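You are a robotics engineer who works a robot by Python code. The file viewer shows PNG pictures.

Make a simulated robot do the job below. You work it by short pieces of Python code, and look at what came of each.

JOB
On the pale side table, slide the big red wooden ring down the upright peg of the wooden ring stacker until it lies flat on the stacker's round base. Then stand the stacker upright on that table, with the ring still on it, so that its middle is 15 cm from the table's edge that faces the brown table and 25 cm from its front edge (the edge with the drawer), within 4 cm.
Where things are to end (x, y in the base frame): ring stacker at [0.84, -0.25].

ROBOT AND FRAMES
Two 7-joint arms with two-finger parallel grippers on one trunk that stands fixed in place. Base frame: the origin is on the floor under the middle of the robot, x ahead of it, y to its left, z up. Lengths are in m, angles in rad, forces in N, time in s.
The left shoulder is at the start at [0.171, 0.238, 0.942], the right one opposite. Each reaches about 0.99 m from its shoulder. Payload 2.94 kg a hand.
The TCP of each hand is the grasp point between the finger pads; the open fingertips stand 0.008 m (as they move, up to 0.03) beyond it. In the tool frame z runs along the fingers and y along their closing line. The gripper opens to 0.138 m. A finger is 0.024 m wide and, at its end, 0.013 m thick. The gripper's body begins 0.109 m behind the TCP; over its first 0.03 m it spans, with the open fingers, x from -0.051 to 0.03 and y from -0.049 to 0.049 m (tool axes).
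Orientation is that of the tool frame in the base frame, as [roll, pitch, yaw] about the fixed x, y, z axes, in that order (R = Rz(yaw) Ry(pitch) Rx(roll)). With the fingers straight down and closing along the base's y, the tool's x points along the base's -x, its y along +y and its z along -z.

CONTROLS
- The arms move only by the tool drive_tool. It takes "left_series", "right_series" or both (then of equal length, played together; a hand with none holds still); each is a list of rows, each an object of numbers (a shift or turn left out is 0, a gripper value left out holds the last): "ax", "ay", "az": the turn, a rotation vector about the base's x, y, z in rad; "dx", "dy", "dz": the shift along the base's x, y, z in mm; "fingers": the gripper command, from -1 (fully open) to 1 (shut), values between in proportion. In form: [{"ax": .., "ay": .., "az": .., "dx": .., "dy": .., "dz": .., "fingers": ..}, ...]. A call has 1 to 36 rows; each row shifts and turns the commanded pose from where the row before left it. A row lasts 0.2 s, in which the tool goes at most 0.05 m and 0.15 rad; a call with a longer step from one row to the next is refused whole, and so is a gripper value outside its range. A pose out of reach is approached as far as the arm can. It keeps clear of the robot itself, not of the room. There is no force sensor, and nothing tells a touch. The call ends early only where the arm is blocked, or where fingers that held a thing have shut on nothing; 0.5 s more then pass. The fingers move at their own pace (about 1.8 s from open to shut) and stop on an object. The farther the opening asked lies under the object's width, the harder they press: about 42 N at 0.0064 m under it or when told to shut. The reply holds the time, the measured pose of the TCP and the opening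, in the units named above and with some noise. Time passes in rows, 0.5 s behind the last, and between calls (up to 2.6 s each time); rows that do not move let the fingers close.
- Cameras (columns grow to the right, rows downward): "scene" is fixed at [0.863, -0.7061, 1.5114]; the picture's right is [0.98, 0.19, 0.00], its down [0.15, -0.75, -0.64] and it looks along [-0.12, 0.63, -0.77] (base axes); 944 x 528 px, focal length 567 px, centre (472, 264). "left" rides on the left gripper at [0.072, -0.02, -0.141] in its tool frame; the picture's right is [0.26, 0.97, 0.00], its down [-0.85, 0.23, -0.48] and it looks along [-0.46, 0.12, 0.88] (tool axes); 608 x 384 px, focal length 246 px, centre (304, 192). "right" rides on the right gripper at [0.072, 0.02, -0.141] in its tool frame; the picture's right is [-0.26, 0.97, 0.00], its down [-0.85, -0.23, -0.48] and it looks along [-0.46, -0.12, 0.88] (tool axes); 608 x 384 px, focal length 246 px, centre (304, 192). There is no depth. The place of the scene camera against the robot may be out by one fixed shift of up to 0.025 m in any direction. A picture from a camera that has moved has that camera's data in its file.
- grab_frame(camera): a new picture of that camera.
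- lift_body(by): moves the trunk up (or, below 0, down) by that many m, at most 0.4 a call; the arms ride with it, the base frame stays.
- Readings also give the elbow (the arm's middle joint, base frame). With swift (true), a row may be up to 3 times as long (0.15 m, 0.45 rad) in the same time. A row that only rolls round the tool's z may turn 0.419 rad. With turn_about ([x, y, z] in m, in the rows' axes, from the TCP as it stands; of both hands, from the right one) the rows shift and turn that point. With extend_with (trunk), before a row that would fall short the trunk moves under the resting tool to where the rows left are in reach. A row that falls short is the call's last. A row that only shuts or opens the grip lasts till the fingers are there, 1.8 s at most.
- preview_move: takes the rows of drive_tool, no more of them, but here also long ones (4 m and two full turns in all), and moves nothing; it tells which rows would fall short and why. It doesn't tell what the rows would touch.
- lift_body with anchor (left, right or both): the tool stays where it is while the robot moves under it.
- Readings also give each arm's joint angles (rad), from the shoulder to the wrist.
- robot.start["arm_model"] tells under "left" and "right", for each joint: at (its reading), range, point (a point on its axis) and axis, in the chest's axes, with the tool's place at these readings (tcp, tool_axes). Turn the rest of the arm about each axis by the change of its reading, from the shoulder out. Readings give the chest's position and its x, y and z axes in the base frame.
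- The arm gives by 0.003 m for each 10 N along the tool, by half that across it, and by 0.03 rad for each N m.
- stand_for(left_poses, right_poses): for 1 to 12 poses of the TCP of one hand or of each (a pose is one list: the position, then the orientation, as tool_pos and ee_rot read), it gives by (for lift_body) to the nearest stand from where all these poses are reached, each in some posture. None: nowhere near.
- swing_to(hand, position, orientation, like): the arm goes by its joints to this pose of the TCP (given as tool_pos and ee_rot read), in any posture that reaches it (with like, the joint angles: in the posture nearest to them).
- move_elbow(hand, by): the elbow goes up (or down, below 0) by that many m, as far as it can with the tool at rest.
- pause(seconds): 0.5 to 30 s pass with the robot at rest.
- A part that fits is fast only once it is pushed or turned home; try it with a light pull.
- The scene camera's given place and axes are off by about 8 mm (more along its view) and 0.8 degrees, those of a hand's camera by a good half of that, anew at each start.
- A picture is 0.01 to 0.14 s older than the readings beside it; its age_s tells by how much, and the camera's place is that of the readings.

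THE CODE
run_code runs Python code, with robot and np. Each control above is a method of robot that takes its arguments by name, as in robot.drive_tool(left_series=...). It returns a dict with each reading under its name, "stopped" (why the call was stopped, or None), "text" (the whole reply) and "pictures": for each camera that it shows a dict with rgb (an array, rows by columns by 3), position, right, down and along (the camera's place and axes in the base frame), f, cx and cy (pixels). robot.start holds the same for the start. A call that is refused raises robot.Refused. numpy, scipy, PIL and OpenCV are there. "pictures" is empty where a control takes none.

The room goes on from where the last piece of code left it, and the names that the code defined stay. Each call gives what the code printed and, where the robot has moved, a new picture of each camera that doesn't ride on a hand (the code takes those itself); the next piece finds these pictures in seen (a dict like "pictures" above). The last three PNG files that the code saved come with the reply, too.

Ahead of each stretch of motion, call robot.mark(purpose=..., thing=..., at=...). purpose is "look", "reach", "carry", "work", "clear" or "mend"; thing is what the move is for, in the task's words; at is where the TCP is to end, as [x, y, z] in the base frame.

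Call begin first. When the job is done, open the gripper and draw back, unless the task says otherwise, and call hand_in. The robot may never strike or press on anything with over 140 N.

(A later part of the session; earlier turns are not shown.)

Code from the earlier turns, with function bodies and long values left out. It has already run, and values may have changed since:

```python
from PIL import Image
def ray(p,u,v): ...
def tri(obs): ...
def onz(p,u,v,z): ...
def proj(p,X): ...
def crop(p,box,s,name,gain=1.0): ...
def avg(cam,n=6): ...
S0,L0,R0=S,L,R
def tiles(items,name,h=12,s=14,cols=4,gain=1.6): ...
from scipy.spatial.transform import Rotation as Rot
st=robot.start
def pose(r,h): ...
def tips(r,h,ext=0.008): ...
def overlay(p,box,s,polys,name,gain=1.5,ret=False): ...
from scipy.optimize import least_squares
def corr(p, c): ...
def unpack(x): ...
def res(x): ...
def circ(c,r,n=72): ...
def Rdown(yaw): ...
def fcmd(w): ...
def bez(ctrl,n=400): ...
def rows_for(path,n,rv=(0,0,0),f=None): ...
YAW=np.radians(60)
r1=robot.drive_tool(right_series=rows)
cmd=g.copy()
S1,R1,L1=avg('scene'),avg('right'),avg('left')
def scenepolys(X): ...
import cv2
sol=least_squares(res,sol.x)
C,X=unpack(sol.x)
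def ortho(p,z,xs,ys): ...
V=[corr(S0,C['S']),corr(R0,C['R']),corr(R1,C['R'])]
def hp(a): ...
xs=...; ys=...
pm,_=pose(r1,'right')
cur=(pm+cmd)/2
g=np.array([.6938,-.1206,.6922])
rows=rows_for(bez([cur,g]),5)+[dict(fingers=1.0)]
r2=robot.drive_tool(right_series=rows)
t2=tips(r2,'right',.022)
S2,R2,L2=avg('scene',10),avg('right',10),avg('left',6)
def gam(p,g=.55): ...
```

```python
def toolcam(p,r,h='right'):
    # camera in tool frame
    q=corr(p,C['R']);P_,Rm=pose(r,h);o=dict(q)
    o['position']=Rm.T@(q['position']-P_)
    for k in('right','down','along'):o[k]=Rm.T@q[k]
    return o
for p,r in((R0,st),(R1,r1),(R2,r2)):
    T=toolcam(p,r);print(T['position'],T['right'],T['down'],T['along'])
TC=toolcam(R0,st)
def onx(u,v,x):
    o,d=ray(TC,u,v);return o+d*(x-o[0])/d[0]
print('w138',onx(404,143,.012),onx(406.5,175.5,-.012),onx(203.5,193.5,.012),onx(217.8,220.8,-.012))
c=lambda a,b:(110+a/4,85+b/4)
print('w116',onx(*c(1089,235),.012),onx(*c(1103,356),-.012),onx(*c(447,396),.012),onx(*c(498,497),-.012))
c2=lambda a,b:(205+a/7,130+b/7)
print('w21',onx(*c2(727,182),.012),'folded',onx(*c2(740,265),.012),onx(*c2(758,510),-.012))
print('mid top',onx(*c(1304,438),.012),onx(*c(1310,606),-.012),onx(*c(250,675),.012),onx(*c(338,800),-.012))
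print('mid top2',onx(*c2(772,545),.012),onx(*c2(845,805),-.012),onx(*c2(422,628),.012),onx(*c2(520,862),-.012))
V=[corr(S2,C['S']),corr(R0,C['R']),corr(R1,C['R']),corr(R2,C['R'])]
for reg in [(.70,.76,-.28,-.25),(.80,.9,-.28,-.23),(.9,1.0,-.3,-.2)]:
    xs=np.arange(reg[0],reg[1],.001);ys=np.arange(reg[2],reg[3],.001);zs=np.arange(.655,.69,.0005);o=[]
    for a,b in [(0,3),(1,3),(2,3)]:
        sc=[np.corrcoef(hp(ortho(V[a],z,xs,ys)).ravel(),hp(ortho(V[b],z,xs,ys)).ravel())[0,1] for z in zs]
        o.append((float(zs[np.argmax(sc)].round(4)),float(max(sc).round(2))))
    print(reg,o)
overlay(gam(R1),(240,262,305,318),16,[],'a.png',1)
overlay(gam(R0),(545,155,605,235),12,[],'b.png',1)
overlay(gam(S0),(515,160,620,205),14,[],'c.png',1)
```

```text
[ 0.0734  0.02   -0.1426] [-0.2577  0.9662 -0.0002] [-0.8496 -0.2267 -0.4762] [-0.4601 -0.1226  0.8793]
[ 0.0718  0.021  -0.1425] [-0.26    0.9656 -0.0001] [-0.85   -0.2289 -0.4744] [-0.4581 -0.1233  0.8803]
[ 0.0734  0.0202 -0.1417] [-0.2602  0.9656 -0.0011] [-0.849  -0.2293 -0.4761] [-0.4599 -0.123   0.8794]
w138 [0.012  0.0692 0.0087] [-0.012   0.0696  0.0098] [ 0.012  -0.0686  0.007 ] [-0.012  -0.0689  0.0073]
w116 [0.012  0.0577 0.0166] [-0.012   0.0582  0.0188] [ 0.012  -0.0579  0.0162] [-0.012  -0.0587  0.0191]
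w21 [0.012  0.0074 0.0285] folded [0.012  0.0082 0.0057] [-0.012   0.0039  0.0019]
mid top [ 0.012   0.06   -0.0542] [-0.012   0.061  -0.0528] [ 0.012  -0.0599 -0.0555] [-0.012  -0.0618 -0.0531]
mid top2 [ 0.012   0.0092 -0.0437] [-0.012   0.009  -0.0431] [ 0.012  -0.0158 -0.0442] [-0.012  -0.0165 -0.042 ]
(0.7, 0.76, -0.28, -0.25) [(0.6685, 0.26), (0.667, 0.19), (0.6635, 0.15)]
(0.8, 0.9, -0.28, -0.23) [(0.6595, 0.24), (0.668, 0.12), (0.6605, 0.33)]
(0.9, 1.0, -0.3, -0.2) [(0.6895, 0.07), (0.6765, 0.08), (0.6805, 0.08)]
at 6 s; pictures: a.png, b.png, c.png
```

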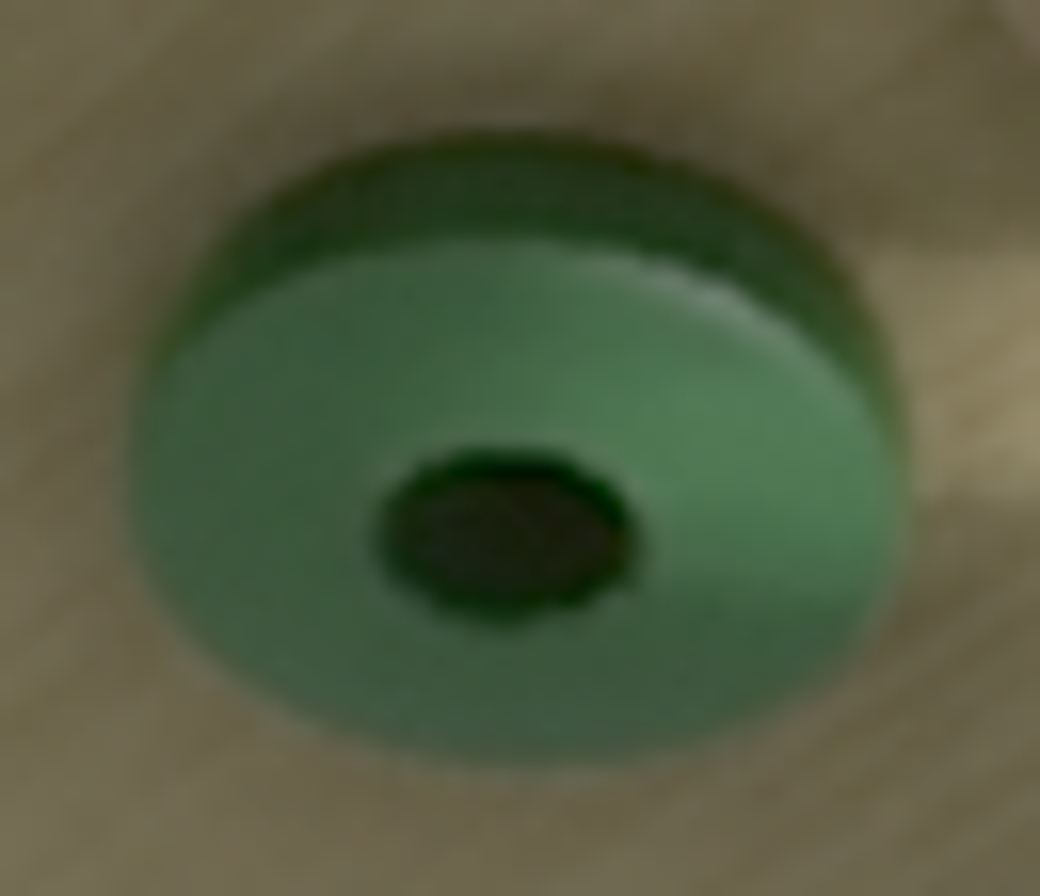

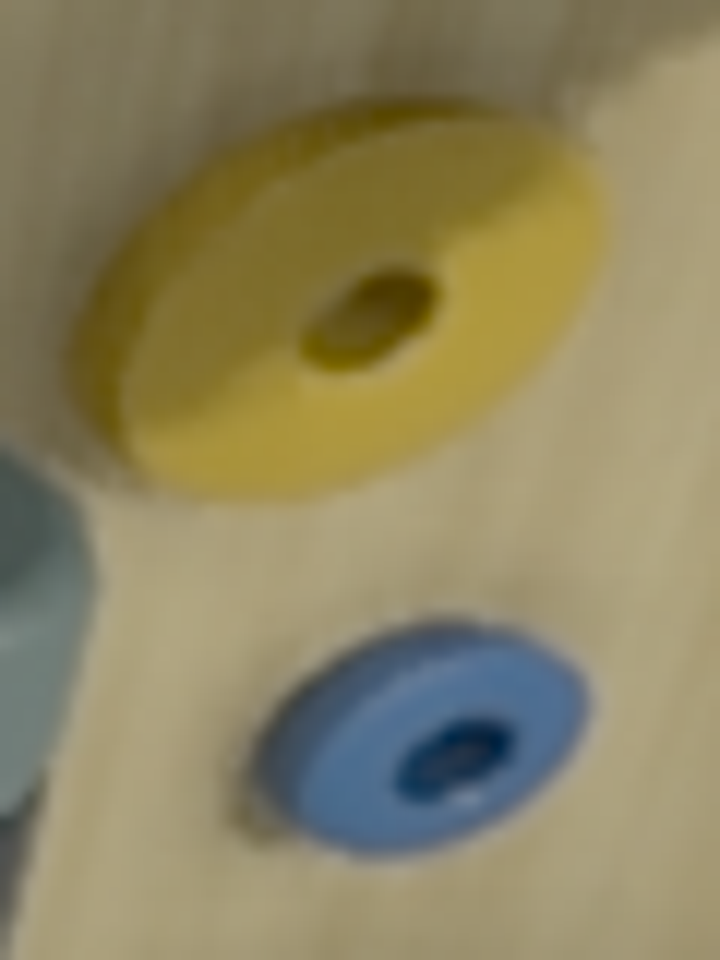

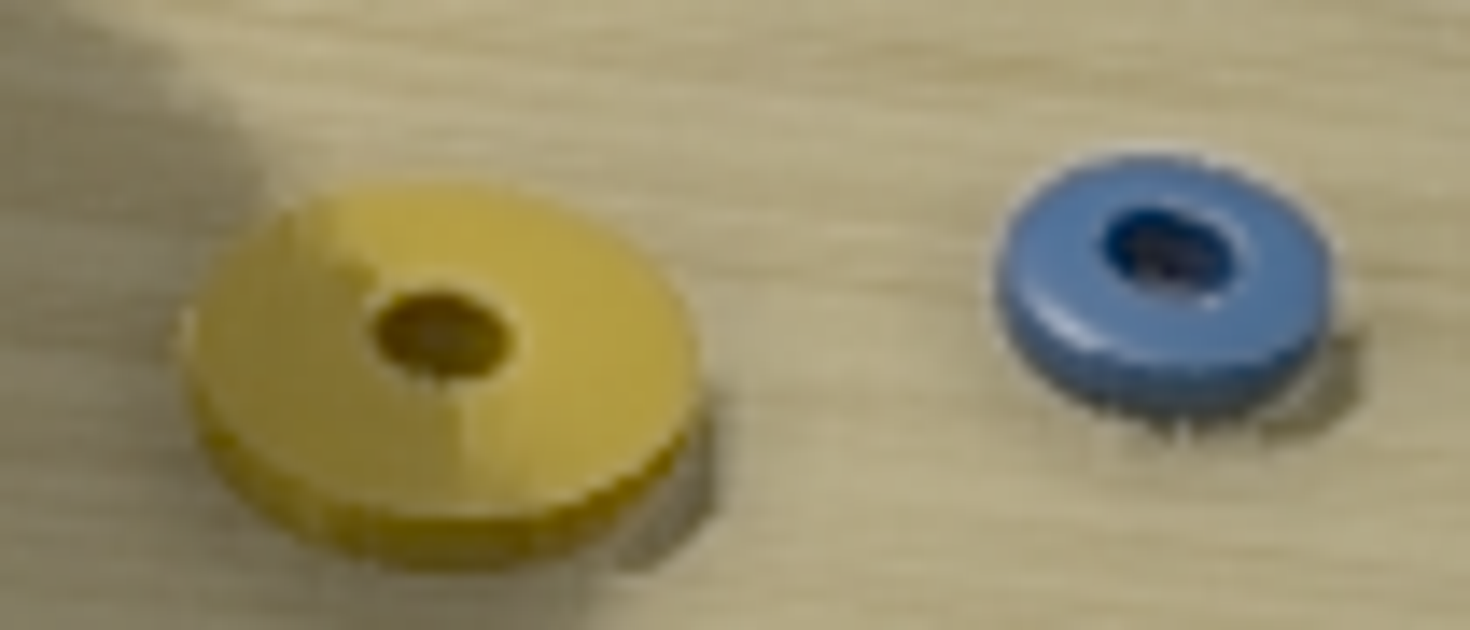

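```python
xs=np.arange(.57,.92,.0008);ys=np.arange(-.32,.12,.0008)
V=[corr(R0,C['R']),corr(R1,C['R']),corr(R2,C['R'])]
O=[ortho(v,.668,xs,ys)[::-1] for v in V]
top=np.clip(np.hstack(O)*1.6,0,255);bot=np.clip(128+np.hstack([hp(o) for o in O])*2500,0,255)
Image.fromarray(np.vstack([top,np.repeat(bot[...,None],3,2)]).astype(np.uint8)).save('a.png')
```

```text
at 6 s; pictures: a.png
```

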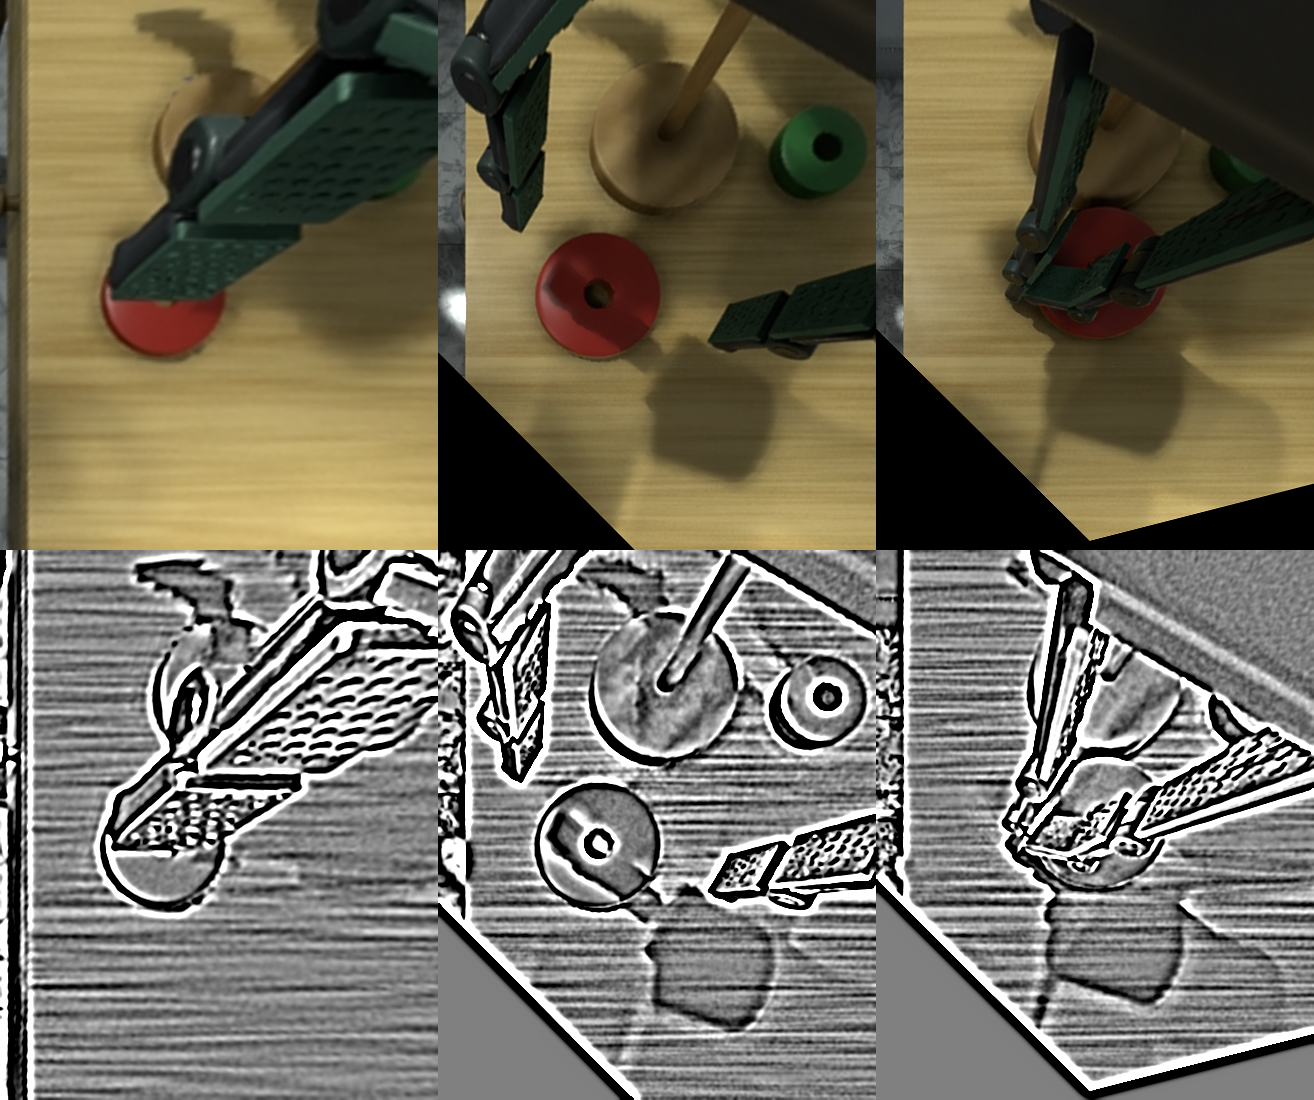

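```python
def hp2(a):
    a=np.log(np.maximum(a.mean(2),0)+5);return cv2.GaussianBlur(a,(0,0),2)-cv2.GaussianBlur(a,(0,0),8)
xs=np.arange(.57,1.05,.0005);ys=np.arange(-.38,.32,.0005)
views={'S0':('S',S0),'L0':('L',L0),'R0':('R',R0),'R1':('R',R1),'R2':('R',R2)}
Vc={k:corr(p,C[c]) for k,(c,p) in views.items()};H={k:hp2(ortho(v,.668,xs,ys)) for k,v in Vc.items()}
M=[]
for a,b in [('R0','R1'),('R0','R2'),('R1','R2'),('S0','R0'),('S0','R1'),('S0','R2'),('L0','R0')]:
    n=0
    for i in range(30,len(ys)-100,50):
        for j in range(56,len(xs)-60,50):
            t=H[a][i:i+70,j:j+50];s=H[b][i-12:i+82,j:j+50]
            if max(abs(t).max(),abs(s).max())>.12 or min(t.std(),s.std())<.004: continue
            cc=cv2.matchTemplate(s,t,cv2.TM_CCOEFF_NORMED)[:,0];k=cc.argmax()
            if cc[k]<.85 or k in(0,len(cc)-1): continue
            d=(k-12+.5*(cc[k-1]-cc[k+1])/(cc[k-1]-2*cc[k]+cc[k+1]))*.0005
            Xa=np.array([xs[j+25],ys[i+35],.668]);M.append((a,b,proj(Vc[a],Xa),proj(Vc[b],Xa+[0,d,0])));n+=1
    print(a,b,n)
def onzv(p,uv,z):
    d=p['along']+p['right']*((uv[:,:1]-p['cx'])/p['f'])+p['down']*((uv[:,1:]-p['cy'])/p['f']);return p['position']+d*((z-p['position'][2])/d[:,2:])
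G={}
for a,b,ua,ub in M:G.setdefault((a,b),[]).append(np.r_[ua,ub])
G={k:np.array(v) for k,v in G.items()}
def res2(x):
    r=list(res(x[:37]));Cc,_=unpack(x);ex={'R0':x[37:43],'R1':x[43:49],'R2':x[49:55]}
    W={k:corr(p,Cc[c]+ex.get(k,0)) for k,(c,p) in views.items()}
    r+=list((x[37:55].reshape(3,6)/[.0004,.0004,.0004,.001,.001,.001]).ravel())
    for (a,b),m in G.items(): r+=list((onzv(W[a],m[:,:2],x[23])[:,1]-onzv(W[b],m[:,2:],x[23])[:,1])/.0005)
    return np.array(r)
s2=least_squares(res2,np.r_[sol.x,np.zeros(18)],loss='soft_l1');C2,X2=unpack(s2.x)
print(s2.cost,C2,X2,s2.x[37:],np.sqrt(np.diag(np.linalg.inv(s2.jac.T@s2.jac)))[12:25]);print(res(s2.x[:37]).round(1))
```

```text
R0 R1 40
R0 R2 60
R1 R2 22
S0 R0 102
S0 R1 61
S0 R2 60
L0 R0 113
25.89858236524523 {'S': array([-0.0154,  0.0077, -0.0022,  0.0114,  0.0005,  0.0069]), 'L': array([-0.0002,  0.0004,  0.0048, -0.0025,  0.0031, -0.0001]), 'R': array([-0.0011, -0.0007, -0.0026,  0.0004,  0.0025, -0.0028])} {'nr': array([ 0.591 , -0.3975,  0.6695]), 'nl': array([0.5912, 0.3827, 0.6695]), 'fr': array([ 1.1487, -0.3977,  0.6695]), 'fl': array([1.1489, 0.3825, 0.6695]), 'y': array([0.8334, 0.2288, 0.6853]), 'b': array([0.9436, 0.2692, 0.6853]), 'g': array([ 0.8646, -0.0115,  0.6853]), 'r': array([ 0.6939, -0.1215,  0.6853]), 'pb': array([ 0.7442, -0.0015,  0.6861]), 'pt': array([ 0.7442, -0.0015,  0.7811])} [-0.0001 -0.0001  0.0002  0.0009 -0.0001  0.0006 -0.0001  0.0001 -0.0003
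 -0.0002 -0.0006 -0.001  -0.0003 -0.0003 -0.0001 -0.0004  0.0008  0.0005] [0.0007 0.0006 0.0009 0.0011 0.0014 0.0023 0.0012 0.001  0.0027 0.0021
 0.0016 0.0011 0.0008]
[-1.2  0.6 -0.1  1.   0.   0.6 -0.1  0.1  1.2 -0.4  0.4 -0.  -0.4 -0.2
 -0.6  0.1  0.4 -0.4 -0.2 -0.5 -0.1  0.6 -0.4 -0.1 -0.4  1.   0.4  0.5
  0.3  0.8  0.6  0.   0.6 -0.  -0.5 -0.5 -0.7  0.3 -0.5 -0.2 -0.9  0.1
 -0.1  0.3 -0.2  0.3  0.7  0.2  0.5 -1.7 -0.   0.   1.1  0.2  1.5 -0.6
  0.1  0.1 -0.1  0.3 -0.2 -1.2 -0.7 -0.   0.1  1.  -0.2  0.1 -0.4  0.
  0.2  0.9 -0.2 -0.1  0.3  0.6 -0.9 -0.1 -0.2  1.1 -0.2  0.1  0.1 -0.
  0.4  0.   0.3  0.4  1.3  0.4  0.1 -0.1  0.1 -0.7 -0.5  0.4]
at 6 s; pictures: none, as the robot has not moved
```

```python
C,X=C2,X2;ZT=.6697
Sc=corr(S2,C['S']);rn=onz(Sc,420+730/13,255+570/13,.6853);print(rn)
pm,_=pose(r2,'right')
g=np.array([rn[0],rn[1],.742])
robot.mark(purpose='mend',thing='big red wooden ring',at=g.tolist())
c0=np.array([.6938,-.1206,.6922])
rows=rows_for(bez([c0,c0+[0,0,.055],c0+[0,0,.055],g]),9)
for r in rows[2:]: r['fingers']=fcmd(.116)
r3=robot.drive_tool(right_series=rows);print(r3['text'])
S3,R3=avg('scene'),avg('right')
t3=tips(r3,'right',.0175);Xn=dict(X);Xn['r']=rn
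overlay(gam(corr(R3,C['R'])),(0,0,608,384),3,scenepolys(Xn)+[(t3[:4],'yellow'),(t3[4:],'yellow')],'a.png',1)
overlay(gam(corr(S3,C['S'])),(400,200,590,350),7,scenepolys(Xn)+[(t3[:4],'yellow'),(t3[4:],'yellow')],'b.png',1)
```

```text
[ 0.7394 -0.1052  0.6853]
clock: 8.1
left_tool_pos: [0.5424, 0.1015, 1.0388]
left_ee_rot: [3.141, -0.001, 3.141]
left_grip_width: 0.1384
left_joint angles: [2.372, 1.052, -1.183, 1.508, -1.042, 2.011, -1.995]
left_elbow: [0.4525, 0.3995, 1.1392]
right_tool_pos: [0.7397, -0.1047, 0.7451]
right_ee_rot: [3.141, 0.003, -2.092]
right_grip_width: 0.1158
right_joint angles: [1.967, 0.918, -1.356, 1.651, 1.752, -1.553, 0.113]
right_elbow: [0.5128, -0.3836, 1.0021]
right joints allow a turn about the tool's z of: [2.967, -3.142]
trunk travel left (down, up): [-0.091, 0.643]
chest position: [0.1258, 0.0003, 0.9188]
chest axes: [[0.9373, 0.0, -0.3486], [0.0, 1.0, 0.0], [0.3486, 0.0, 0.9373]]
at 8 s; pictures: scene, a.png, b.png
```

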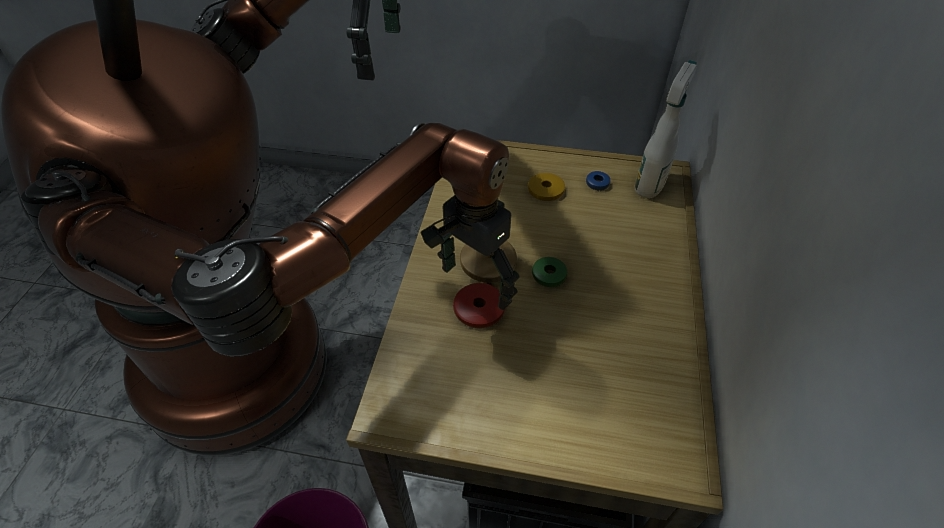

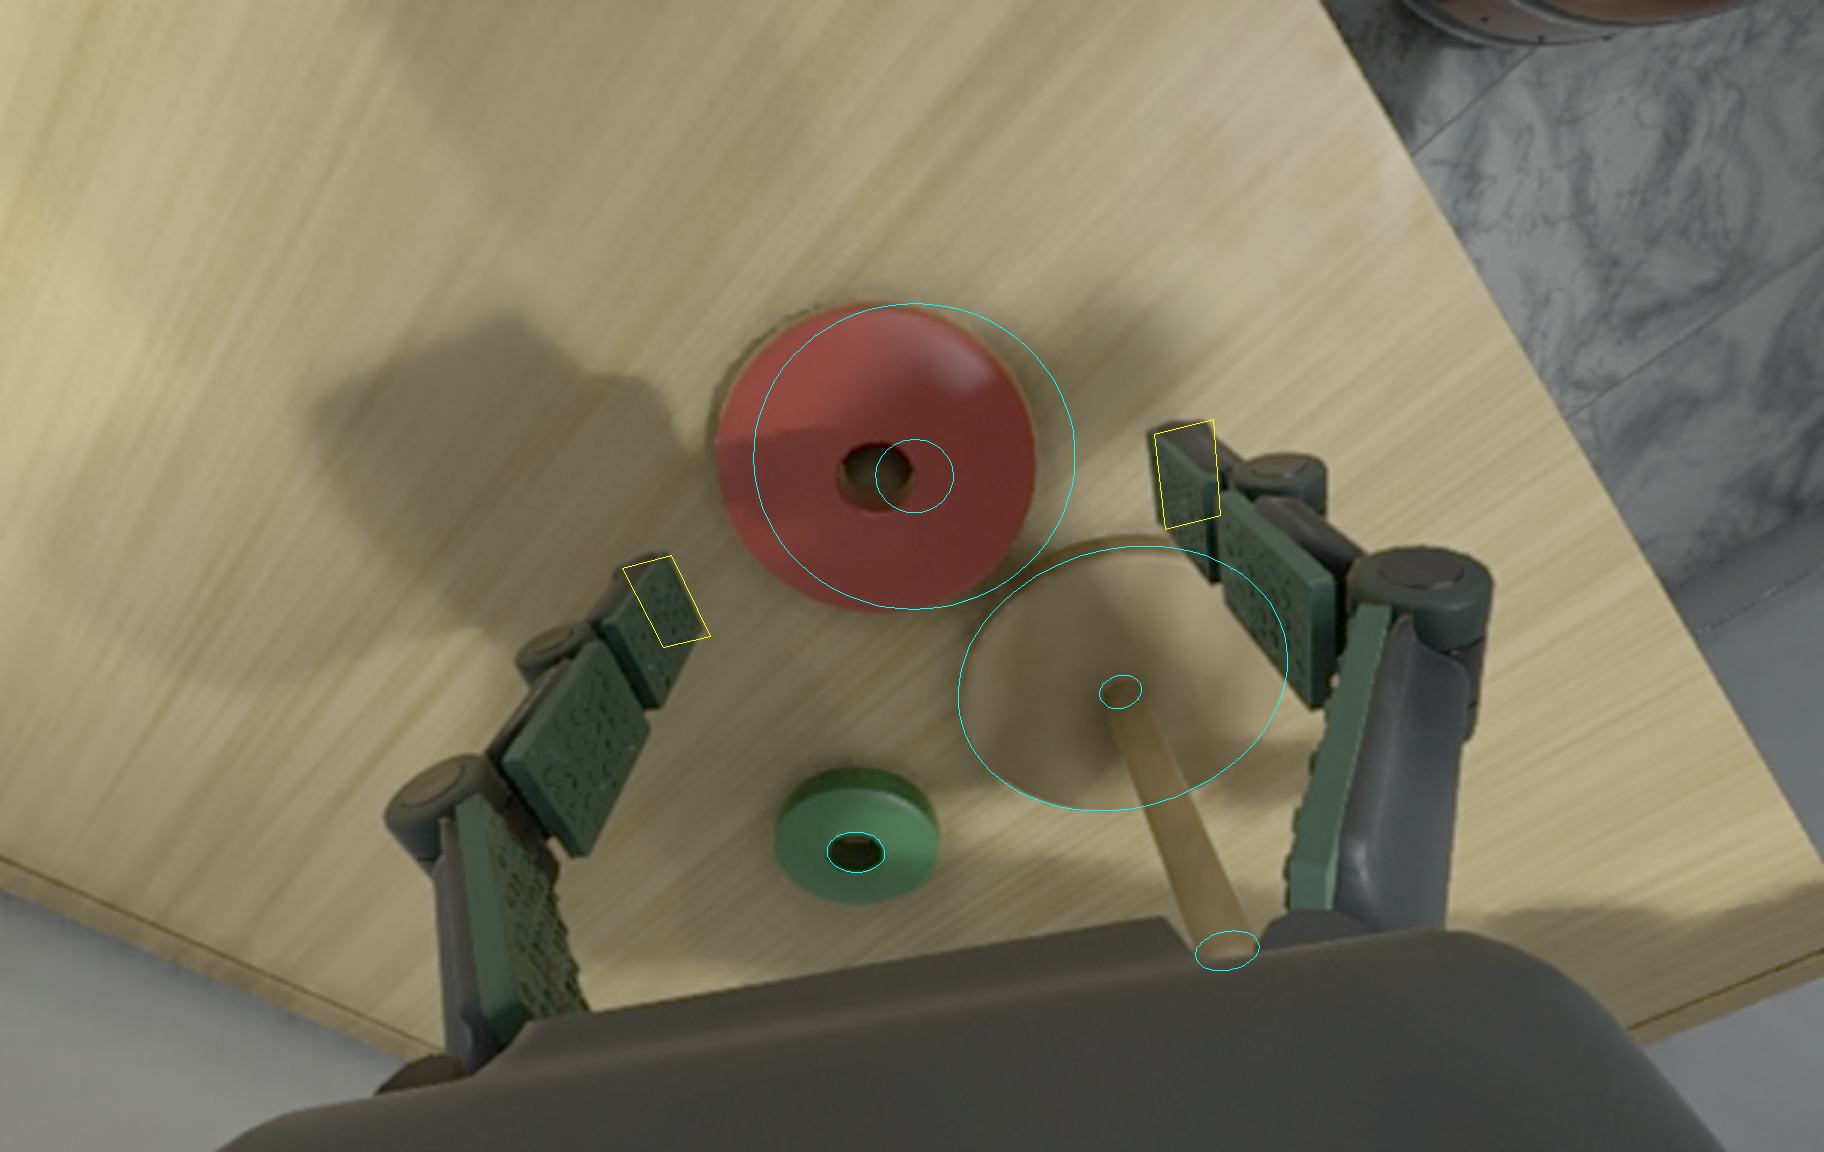

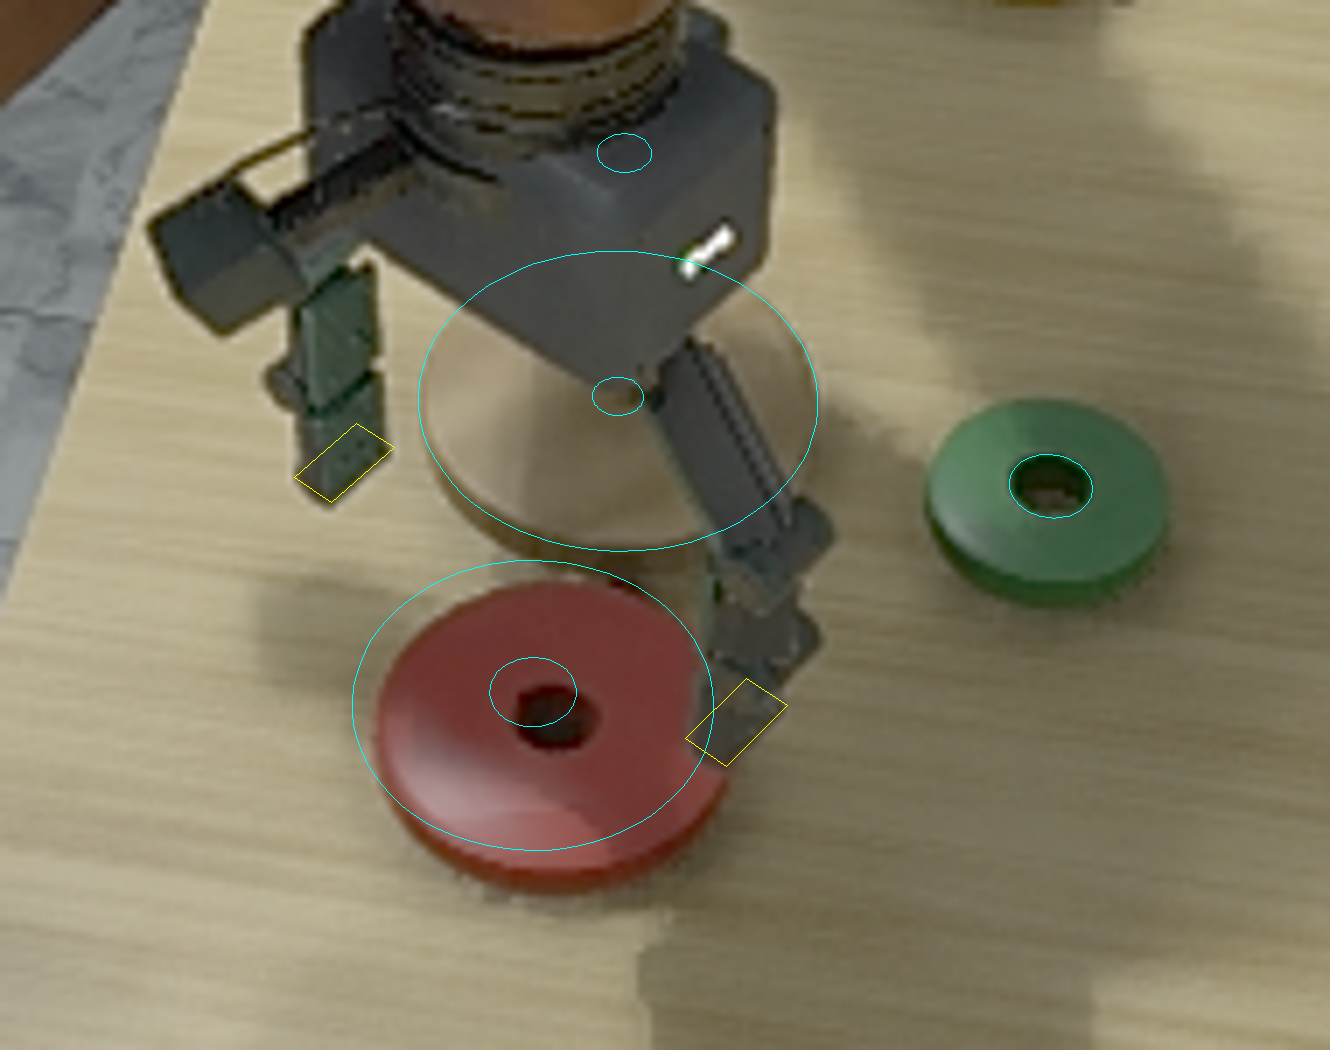

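```python
def camM(p):
    M_=np.stack([p['right'],p['down'],p['along']],1);U,_,Vt=np.linalg.svd(M_);return U@Vt
prs=((R0,st),(R1,r1),(R2,r2),(R3,r3))
MC=Rot.from_matrix([pose(r,'right')[1].T@camM(p) for p,r in prs]).mean().as_matrix()
OC=np.mean([MC@camM(p).T@(p['position']-pose(r,'right')[0]) for p,r in prs],0);print(MC,OC)
def tcp(p):
    Rm=camM(p)@MC.T;return p['position']-Rm@OC,Rm
for p,r in prs: print(tcp(p)[0],Rot.from_matrix(tcp(p)[1]).as_euler('xyz'),r['right_tool_pos'])
ra=onz(corr(R3,C['R']),875.5/3,478/3,.6853);rb=onz(corr(S3,C['S']),400+556/7,200+717/7,.6853)
print(ra,rb,tri([(corr(R3,C['R']),875.5/3,478/3),(corr(S3,C['S']),400+556/7,200+717/7)]))
rn=(2*ra+rb)/3;assert np.linalg.norm(ra-rb)<.003
cur,Rm=tcp(R3);g=np.array([rn[0],rn[1],.6965])
robot.mark(purpose='reach',thing='big red wooden ring',at=g.tolist())
rv=Rot.from_matrix(Rdown(YAW)@Rm.T).as_rotvec()
r4=robot.drive_tool(right_series=rows_for(bez([cur,g+[0,0,.035],g]),6,rv));print(r4['text'])
S4,R4=avg('scene'),avg('right');print(tcp(R4)[0])
def tips2(p,w,ext):
    P_,Rm=tcp(p);w=w/2
    return np.array([P_+Rm@np.array([sx*0.012,sy*(w+t),ext]) for sy in(-1,1) for t,sx in((0,-1),(0,1),(0.013,1),(0.013,-1))])
t4=tips2(R4,.1158,.0175);Xn['r']=rn
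overlay(gam(corr(R4,C['R'])),(150,80,470,280),5,scenepolys(Xn)+[(t4[:4],'yellow'),(t4[4:],'yellow')],'a.png',1)
overlay(gam(corr(S4,C['S'])),(425,250,545,345),11,[(t4[:4],'yellow'),(t4[4:],'yellow')],'b.png',1)
```

```text
[[-0.2625 -0.8488 -0.4589]
 [ 0.9649 -0.2312 -0.1243]
 [-0.0006 -0.4754  0.8798]] [ 0.0718  0.02   -0.1406]
[ 0.5287 -0.3008  1.0224] [-3.14    0.0016 -3.1403] [0.529, -0.3008, 1.0216]
[ 0.6933 -0.1211  0.7644] [ 3.1395 -0.0023 -2.0965] [0.6935, -0.1224, 0.7639]
[ 0.6934 -0.1184  0.7012] [ 3.1411  0.0117 -2.0907] [0.6936, -0.1182, 0.7013]
[ 0.7402 -0.1054  0.744 ] [ 3.1394  0.     -2.0927] [0.7397, -0.1047, 0.7451]
[ 0.7476 -0.113   0.6853] [ 0.7466 -0.1121  0.6853] (array([ 0.7469, -0.1135,  0.6873]), [7.699567968808571e-05, 7.69956796879532e-05])
clock: 9.9
left_tool_pos: [0.5425, 0.1015, 1.0386]
left_ee_rot: [3.141, -0.002, 3.141]
left_grip_width: 0.1384
left_joint angles: [2.372, 1.052, -1.183, 1.508, -1.042, 2.011, -1.995]
left_elbow: [0.4525, 0.3995, 1.1392]
right_tool_pos: [0.7464, -0.1118, 0.6956]
right_ee_rot: [3.14, 0.001, -2.094]
right_grip_width: 0.1158
right_joint angles: [1.894, 0.908, -1.377, 1.648, 1.686, -1.494, 0.101]
right_elbow: [0.5149, -0.3872, 0.9758]
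right joints allow a turn about the tool's z of: [2.967, -2.967]
trunk travel left (down, up): [-0.091, 0.643]
chest position: [0.1258, 0.0003, 0.9188]
chest axes: [[0.9373, 0.0, -0.3486], [0.0, 1.0, 0.0], [0.3486, 0.0, 0.9373]]
[ 0.7472 -0.1123  0.696 ]
at 10 s; pictures: scene, a.png, b.png
```

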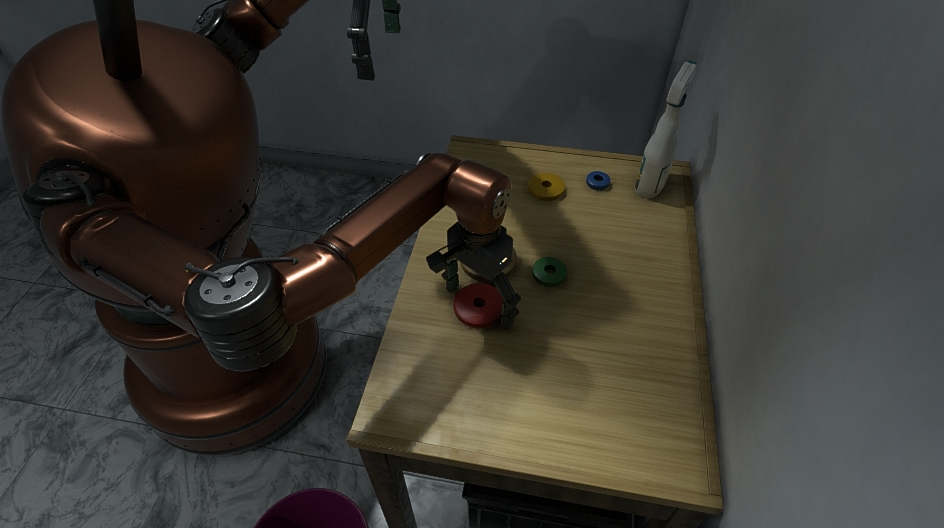

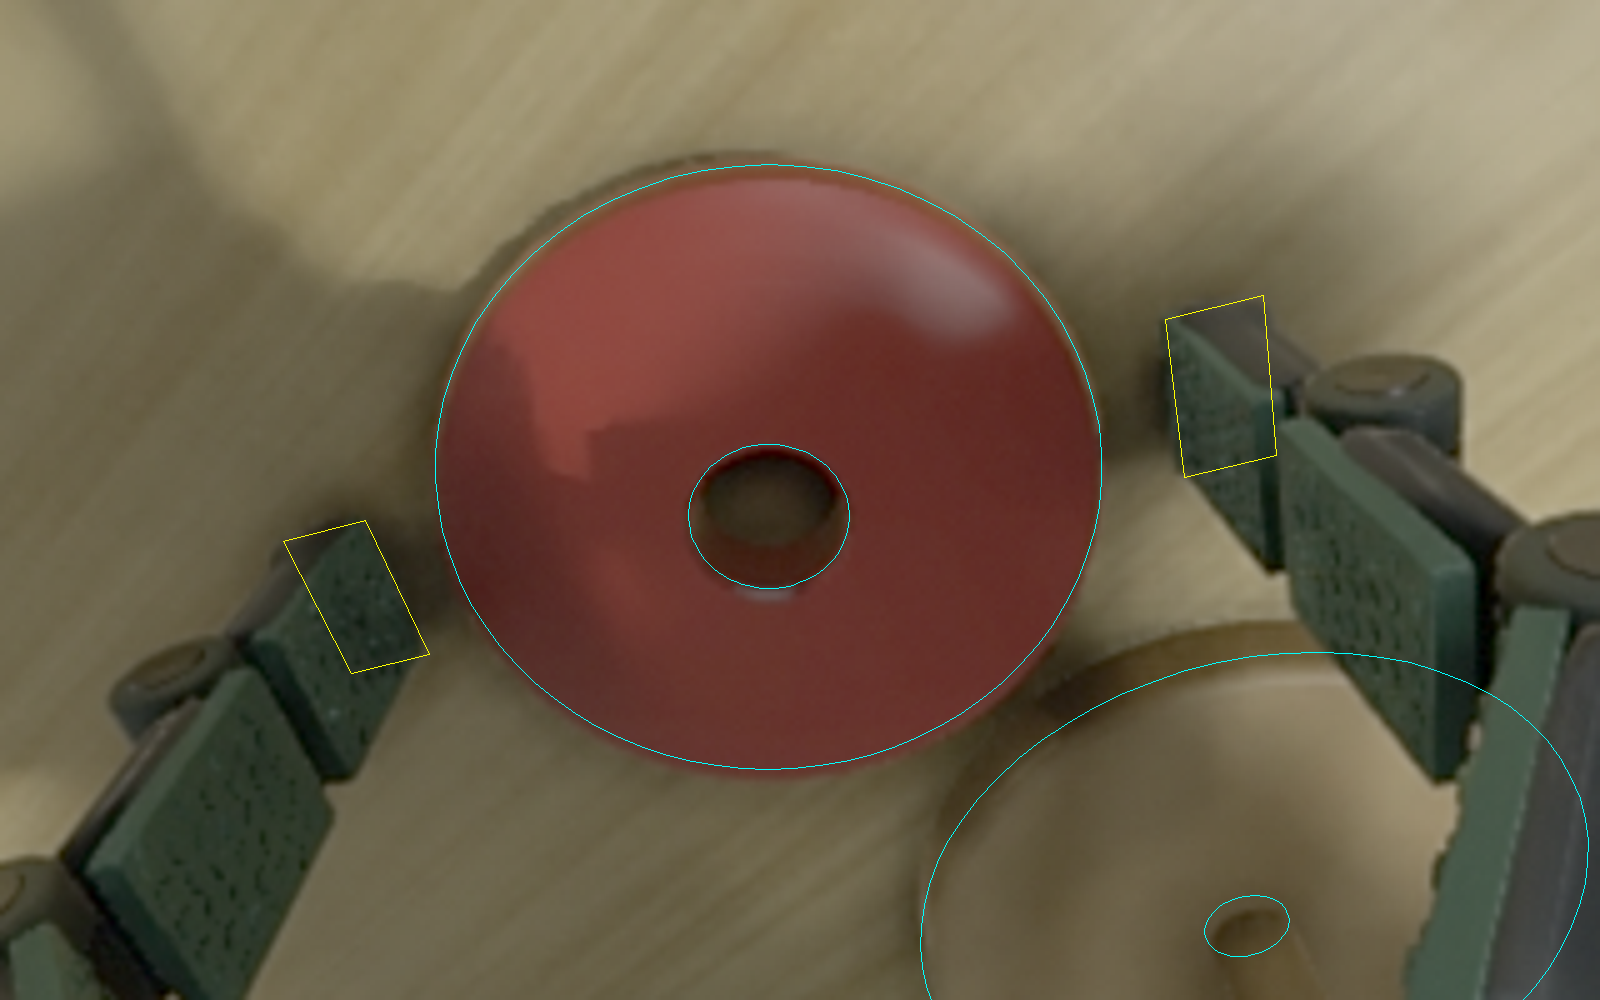

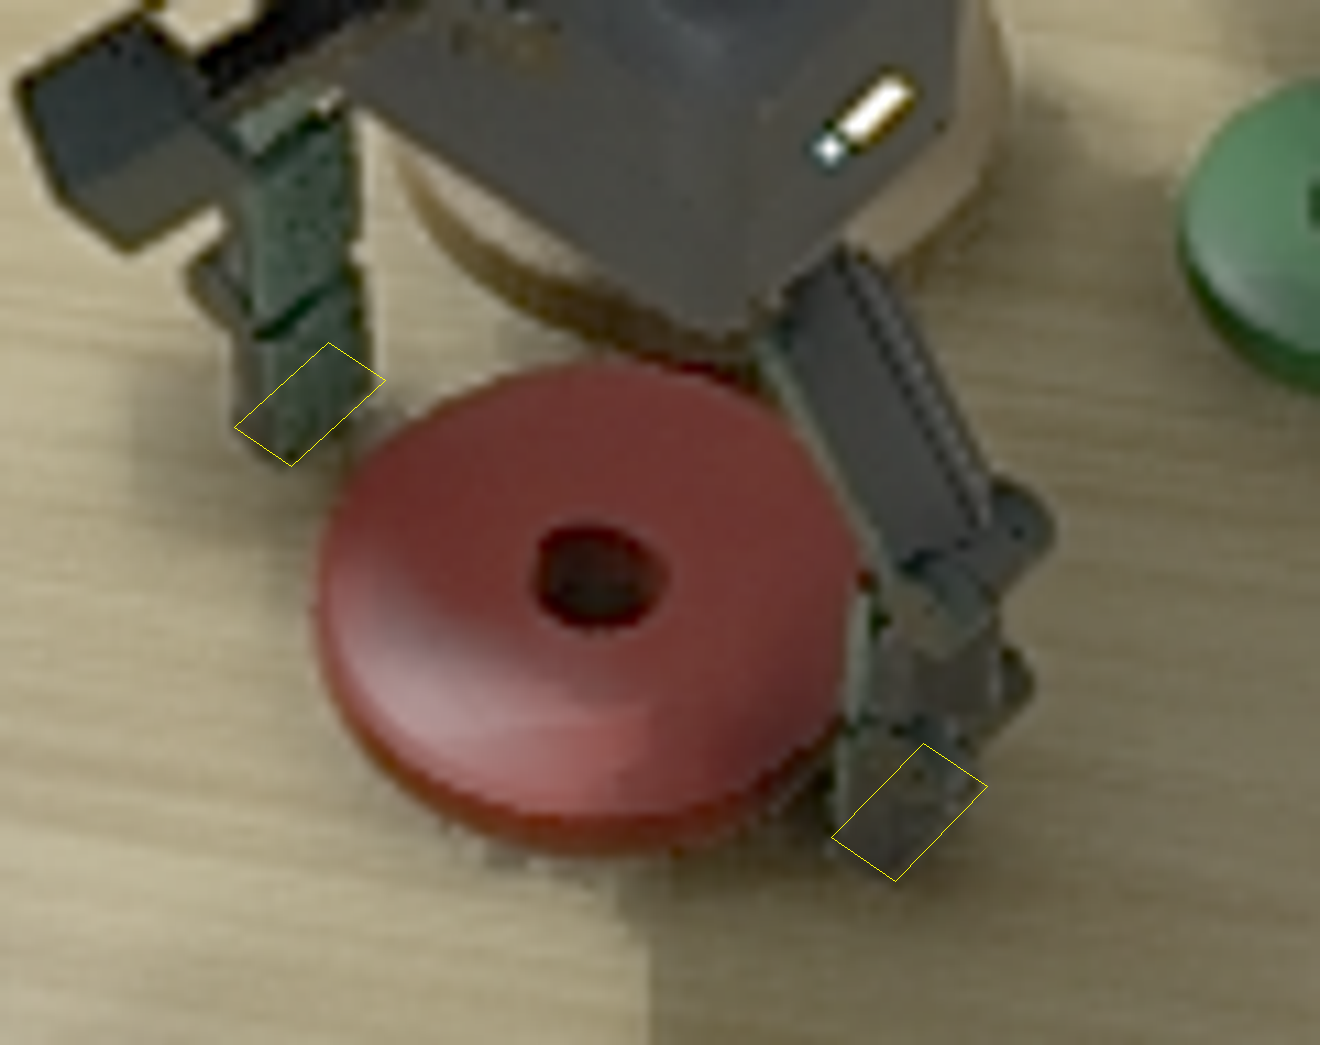

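```python
r5=robot.drive_tool(right_series=[dict(fingers=fcmd(.101)),dict(fingers=fcmd(.089))]);print(r5['text'])
S5,R5=avg('scene'),avg('right');print(tcp(R5)[0])
t5=tips2(R5,r5['right_grip_width'],.0235)
overlay(gam(corr(R5,C['R'])),(150,80,470,280),5,scenepolys(Xn)+[(t5[:4],'yellow'),(t5[4:],'yellow')],'a.png',1)
overlay(gam(corr(S5,C['S'])),(425,250,545,345),11,[(t5[:4],'yellow'),(t5[4:],'yellow')],'b.png',1)
```

```text
clock: 11.9
left_tool_pos: [0.5423, 0.1016, 1.0386]
left_ee_rot: [3.141, -0.002, 3.141]
left_grip_width: 0.1384
left_joint angles: [2.372, 1.052, -1.183, 1.508, -1.042, 2.011, -1.995]
left_elbow: [0.4525, 0.3995, 1.1392]
right_tool_pos: [0.7466, -0.1131, 0.6964]
right_ee_rot: [3.141, 0.002, -2.094]
right_grip_width: 0.0929
right_joint angles: [1.894, 0.908, -1.377, 1.648, 1.686, -1.496, 0.101]
right_elbow: [0.5149, -0.3872, 0.9758]
right joints allow a turn about the tool's z of: [2.967, -2.967]
trunk travel left (down, up): [-0.091, 0.643]
chest position: [0.1255, 0.0003, 0.9188]
chest axes: [[0.9374, 0.0, -0.3483], [0.0, 1.0, 0.0], [0.3483, 0.0, 0.9374]]
[ 0.7458 -0.1118  0.6966]
at 12 s; pictures: scene, a.png, b.png
```

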